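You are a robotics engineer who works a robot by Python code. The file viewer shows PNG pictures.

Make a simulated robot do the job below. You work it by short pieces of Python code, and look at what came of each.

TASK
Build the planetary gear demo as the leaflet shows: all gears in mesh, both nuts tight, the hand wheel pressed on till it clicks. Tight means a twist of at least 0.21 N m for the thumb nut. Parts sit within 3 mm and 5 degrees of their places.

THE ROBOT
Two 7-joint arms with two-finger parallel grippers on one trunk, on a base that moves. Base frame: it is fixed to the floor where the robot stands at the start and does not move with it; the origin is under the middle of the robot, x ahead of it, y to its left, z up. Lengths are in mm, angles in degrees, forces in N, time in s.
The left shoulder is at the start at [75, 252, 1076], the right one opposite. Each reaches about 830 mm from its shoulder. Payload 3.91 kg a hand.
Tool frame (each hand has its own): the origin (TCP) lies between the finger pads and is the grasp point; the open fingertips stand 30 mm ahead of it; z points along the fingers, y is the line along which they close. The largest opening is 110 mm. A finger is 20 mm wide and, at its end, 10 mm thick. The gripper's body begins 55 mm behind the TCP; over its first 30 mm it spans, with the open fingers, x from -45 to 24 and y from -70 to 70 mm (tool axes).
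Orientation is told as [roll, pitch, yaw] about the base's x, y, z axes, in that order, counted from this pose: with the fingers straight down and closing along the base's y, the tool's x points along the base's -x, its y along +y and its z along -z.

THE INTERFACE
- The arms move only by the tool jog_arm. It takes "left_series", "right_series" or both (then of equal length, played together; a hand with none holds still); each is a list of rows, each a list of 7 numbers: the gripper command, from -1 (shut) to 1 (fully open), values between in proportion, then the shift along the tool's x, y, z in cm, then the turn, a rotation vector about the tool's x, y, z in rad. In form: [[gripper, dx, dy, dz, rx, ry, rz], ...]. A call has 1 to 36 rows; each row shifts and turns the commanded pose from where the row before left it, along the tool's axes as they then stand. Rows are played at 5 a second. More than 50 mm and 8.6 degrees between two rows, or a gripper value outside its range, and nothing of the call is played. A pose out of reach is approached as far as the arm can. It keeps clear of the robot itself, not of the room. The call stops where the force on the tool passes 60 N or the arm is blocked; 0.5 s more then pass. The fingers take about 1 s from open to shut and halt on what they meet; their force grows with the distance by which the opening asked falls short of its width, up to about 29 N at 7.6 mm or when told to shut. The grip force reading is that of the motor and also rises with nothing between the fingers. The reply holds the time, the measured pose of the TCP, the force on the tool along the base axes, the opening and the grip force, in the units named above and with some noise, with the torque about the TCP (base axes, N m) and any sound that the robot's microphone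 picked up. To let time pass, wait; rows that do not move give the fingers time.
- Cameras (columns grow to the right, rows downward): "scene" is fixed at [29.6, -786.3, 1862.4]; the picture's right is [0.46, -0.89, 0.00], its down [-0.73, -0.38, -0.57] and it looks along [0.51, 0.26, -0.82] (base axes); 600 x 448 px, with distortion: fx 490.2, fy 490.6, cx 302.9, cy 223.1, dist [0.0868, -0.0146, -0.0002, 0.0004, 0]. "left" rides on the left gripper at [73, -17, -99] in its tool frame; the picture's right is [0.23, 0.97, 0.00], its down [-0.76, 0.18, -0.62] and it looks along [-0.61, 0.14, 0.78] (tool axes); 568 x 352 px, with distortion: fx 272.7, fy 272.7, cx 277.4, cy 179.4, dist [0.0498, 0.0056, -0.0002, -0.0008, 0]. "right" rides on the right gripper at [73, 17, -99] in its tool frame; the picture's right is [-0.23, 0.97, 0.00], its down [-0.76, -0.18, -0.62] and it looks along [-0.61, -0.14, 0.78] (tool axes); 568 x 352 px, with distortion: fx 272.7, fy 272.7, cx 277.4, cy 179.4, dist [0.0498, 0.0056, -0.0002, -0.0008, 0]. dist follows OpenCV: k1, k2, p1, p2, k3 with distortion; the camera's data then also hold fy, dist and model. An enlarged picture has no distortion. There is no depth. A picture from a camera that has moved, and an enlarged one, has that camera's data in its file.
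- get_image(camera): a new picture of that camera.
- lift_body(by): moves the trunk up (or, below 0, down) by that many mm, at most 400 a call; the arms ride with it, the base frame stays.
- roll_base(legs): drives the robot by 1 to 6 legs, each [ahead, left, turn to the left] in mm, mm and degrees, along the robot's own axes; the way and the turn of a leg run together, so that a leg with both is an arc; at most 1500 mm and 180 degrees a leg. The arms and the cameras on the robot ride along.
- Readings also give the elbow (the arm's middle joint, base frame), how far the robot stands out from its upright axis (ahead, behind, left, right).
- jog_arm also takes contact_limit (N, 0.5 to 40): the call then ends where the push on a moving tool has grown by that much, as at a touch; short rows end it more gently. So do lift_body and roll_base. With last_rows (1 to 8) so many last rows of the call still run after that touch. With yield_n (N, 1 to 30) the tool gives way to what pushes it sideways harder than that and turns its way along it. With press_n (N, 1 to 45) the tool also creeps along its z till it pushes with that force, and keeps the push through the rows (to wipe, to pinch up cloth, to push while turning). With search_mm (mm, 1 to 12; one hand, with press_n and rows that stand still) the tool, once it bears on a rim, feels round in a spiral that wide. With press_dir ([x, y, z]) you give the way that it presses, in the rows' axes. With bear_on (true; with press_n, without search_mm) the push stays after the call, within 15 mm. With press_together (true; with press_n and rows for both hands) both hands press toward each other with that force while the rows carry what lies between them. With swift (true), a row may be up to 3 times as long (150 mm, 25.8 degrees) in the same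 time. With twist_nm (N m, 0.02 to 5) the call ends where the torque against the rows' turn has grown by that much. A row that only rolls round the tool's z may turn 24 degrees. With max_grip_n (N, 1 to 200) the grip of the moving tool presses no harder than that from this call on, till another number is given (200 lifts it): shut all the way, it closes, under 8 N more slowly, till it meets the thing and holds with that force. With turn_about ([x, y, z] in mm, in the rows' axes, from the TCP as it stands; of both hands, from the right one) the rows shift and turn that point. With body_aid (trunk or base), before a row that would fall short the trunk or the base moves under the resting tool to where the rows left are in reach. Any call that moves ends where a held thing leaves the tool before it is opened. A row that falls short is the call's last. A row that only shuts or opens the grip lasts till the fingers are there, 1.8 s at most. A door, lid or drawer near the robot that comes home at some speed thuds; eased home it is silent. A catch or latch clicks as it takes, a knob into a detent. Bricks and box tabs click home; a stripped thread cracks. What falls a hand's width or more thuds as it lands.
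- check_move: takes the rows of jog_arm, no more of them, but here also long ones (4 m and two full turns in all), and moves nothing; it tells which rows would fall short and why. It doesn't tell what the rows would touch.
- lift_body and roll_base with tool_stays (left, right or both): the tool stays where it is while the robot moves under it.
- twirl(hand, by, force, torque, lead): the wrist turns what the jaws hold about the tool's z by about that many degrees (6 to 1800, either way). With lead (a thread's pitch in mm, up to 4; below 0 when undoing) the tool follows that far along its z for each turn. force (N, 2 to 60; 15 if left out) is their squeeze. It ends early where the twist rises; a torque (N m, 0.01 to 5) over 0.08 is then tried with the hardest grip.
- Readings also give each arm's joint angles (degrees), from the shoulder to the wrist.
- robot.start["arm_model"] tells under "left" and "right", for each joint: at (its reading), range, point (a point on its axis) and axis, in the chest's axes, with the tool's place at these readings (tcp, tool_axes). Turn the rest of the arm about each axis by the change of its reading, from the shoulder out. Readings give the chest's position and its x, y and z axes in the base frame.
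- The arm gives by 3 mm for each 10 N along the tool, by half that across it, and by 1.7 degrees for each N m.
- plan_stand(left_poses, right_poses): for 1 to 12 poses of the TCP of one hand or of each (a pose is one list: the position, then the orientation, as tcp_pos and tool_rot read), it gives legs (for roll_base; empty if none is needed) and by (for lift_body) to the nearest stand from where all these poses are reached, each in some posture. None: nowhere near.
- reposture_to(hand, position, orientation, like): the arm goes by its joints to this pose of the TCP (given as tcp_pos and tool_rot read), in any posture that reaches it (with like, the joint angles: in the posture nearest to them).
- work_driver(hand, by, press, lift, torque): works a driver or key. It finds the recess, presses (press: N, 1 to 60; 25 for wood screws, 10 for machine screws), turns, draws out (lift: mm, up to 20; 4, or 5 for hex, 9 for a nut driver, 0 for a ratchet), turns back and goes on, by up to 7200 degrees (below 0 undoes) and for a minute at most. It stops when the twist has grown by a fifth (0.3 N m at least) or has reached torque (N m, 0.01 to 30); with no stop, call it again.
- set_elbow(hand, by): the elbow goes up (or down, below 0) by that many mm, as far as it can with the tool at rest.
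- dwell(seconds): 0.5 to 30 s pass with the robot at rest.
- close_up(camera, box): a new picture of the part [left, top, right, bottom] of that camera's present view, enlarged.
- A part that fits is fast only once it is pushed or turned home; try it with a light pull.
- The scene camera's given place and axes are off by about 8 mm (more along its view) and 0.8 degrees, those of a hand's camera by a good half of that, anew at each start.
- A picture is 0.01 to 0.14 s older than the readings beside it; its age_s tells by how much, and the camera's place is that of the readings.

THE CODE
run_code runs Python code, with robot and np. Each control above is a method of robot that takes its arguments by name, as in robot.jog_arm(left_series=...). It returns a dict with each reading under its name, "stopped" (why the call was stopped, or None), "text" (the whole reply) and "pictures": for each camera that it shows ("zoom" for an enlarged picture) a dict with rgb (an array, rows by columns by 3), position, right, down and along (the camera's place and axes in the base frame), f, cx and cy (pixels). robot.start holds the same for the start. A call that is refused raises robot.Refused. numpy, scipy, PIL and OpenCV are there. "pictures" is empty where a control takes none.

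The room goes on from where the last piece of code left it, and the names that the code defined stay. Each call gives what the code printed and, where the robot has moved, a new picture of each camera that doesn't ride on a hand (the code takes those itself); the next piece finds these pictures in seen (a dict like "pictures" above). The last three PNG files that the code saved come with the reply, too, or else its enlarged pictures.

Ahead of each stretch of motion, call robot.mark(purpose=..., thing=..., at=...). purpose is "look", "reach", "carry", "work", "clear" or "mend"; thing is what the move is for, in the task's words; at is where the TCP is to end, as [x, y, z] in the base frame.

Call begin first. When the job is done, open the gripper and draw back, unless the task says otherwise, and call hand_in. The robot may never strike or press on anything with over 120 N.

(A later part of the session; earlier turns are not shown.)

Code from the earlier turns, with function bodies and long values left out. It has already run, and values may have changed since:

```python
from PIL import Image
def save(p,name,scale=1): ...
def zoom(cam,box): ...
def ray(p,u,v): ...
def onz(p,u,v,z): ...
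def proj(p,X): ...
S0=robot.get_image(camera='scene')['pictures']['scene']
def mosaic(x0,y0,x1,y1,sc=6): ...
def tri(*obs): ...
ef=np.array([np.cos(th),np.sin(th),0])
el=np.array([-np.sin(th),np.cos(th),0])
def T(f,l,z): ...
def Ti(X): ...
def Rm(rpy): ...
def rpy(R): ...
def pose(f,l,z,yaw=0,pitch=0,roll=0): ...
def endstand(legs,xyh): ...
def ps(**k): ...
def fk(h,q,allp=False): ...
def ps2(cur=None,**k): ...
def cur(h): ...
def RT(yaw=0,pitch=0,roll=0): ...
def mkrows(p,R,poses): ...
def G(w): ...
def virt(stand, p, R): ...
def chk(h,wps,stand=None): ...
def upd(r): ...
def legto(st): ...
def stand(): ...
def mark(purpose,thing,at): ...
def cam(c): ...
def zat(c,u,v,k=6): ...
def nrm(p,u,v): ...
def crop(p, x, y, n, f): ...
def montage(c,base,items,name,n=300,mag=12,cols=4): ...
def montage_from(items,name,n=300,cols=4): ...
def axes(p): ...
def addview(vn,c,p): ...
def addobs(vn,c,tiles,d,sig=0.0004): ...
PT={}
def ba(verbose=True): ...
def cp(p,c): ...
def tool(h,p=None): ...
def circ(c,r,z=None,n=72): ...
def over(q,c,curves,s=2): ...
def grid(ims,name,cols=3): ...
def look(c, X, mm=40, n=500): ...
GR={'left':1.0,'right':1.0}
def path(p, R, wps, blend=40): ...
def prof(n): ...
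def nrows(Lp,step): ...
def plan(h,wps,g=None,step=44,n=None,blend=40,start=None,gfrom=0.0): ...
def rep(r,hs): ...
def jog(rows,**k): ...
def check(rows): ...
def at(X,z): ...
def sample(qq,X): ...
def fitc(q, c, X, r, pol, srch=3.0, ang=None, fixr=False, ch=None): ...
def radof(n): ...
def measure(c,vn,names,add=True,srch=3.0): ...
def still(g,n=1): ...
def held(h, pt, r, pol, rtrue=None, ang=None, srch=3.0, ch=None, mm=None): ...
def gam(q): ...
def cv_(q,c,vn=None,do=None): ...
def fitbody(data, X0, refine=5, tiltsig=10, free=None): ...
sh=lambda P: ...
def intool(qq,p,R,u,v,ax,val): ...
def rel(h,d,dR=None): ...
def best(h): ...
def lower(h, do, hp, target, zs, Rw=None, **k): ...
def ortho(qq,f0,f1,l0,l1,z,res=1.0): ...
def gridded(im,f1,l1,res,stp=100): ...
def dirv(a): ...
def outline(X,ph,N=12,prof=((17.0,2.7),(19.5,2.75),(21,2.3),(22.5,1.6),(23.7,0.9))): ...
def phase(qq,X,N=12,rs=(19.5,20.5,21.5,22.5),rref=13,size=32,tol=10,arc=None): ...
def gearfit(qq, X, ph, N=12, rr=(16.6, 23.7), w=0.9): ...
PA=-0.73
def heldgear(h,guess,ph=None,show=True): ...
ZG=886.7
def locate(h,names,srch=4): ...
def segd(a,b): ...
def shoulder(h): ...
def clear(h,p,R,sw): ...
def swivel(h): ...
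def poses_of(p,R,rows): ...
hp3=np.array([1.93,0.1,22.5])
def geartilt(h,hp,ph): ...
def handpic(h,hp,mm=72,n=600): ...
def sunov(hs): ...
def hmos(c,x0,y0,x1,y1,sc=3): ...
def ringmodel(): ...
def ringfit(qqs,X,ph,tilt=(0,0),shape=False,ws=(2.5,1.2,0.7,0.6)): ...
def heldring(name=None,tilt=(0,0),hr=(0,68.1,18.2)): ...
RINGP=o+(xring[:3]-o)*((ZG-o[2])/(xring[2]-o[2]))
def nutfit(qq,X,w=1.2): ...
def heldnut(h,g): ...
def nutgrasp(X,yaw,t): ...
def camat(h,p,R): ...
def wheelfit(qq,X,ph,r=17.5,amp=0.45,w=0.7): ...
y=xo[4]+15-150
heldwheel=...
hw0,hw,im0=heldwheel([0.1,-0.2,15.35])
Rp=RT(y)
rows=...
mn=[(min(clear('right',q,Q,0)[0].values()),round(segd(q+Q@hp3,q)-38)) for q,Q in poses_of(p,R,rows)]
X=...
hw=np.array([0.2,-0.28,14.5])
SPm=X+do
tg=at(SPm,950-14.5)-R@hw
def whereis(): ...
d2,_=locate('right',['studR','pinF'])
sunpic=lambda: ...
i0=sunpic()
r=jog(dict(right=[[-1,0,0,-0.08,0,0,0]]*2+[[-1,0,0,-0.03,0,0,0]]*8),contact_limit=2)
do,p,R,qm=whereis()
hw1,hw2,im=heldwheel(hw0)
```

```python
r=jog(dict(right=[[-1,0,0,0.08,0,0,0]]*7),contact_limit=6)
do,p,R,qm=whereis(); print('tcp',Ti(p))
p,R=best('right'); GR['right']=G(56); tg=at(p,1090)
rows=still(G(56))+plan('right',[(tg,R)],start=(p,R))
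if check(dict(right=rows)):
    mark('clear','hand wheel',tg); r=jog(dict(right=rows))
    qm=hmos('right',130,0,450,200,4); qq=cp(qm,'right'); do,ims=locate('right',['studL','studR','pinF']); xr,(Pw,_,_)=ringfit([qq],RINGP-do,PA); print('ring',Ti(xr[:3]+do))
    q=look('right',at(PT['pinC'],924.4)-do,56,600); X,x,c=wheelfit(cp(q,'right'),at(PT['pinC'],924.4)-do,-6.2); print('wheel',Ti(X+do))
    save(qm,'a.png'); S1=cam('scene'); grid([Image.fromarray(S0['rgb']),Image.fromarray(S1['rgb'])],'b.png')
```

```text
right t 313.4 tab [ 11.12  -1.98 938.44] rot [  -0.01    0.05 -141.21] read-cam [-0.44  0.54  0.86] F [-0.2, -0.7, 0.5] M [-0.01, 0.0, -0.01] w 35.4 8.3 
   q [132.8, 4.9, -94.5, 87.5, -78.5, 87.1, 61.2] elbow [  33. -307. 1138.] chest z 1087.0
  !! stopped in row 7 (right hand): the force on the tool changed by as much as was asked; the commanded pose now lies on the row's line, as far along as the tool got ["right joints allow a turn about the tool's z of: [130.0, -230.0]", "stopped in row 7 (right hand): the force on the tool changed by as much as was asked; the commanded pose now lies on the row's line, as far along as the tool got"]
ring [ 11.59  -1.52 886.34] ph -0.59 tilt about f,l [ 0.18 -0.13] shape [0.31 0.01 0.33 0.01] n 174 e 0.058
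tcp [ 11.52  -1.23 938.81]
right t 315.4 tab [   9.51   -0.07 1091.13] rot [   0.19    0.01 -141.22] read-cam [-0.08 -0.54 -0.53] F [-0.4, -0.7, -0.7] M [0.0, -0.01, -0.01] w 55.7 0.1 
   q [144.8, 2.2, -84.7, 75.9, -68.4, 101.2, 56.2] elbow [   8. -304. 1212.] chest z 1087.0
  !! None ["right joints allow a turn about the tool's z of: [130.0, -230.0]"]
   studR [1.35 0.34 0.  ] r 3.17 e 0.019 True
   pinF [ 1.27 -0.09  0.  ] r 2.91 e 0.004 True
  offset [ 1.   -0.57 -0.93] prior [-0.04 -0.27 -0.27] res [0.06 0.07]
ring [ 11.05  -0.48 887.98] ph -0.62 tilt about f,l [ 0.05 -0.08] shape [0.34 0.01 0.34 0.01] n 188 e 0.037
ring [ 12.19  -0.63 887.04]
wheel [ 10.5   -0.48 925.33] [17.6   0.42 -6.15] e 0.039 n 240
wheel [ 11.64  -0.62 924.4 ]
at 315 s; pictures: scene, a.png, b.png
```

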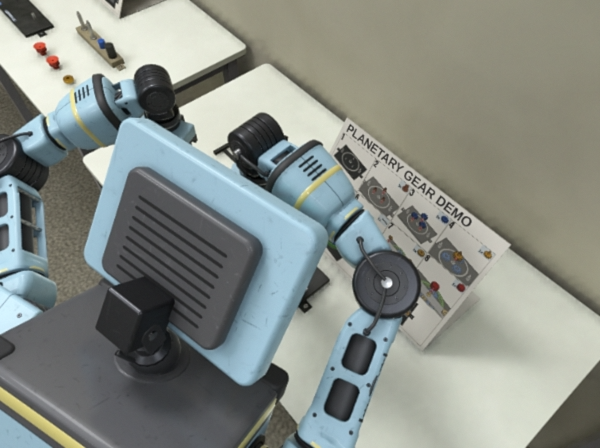

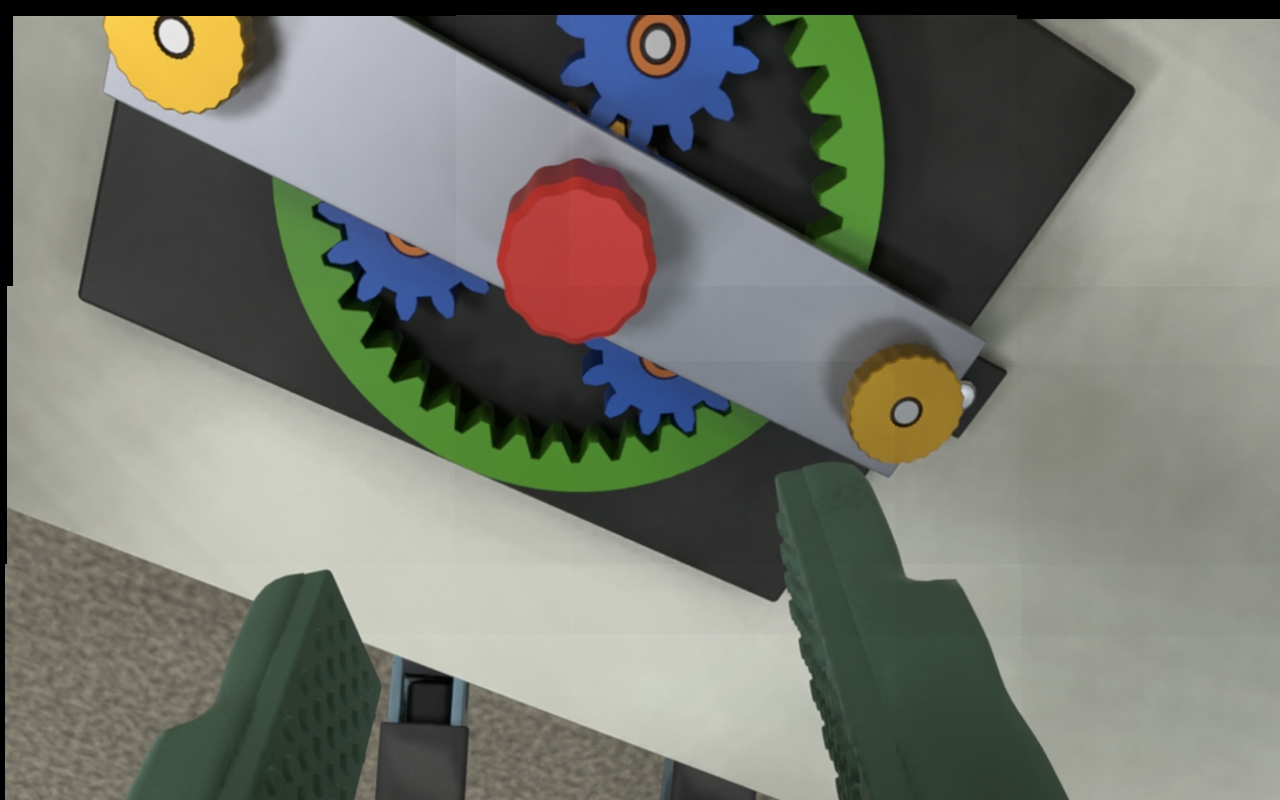

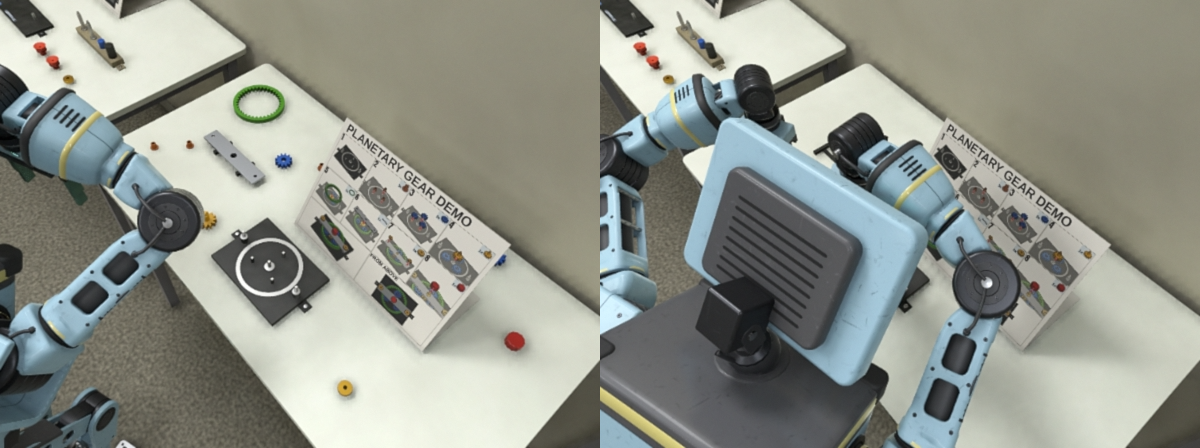

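Request:
hand_in()

```text
Handed in.
```

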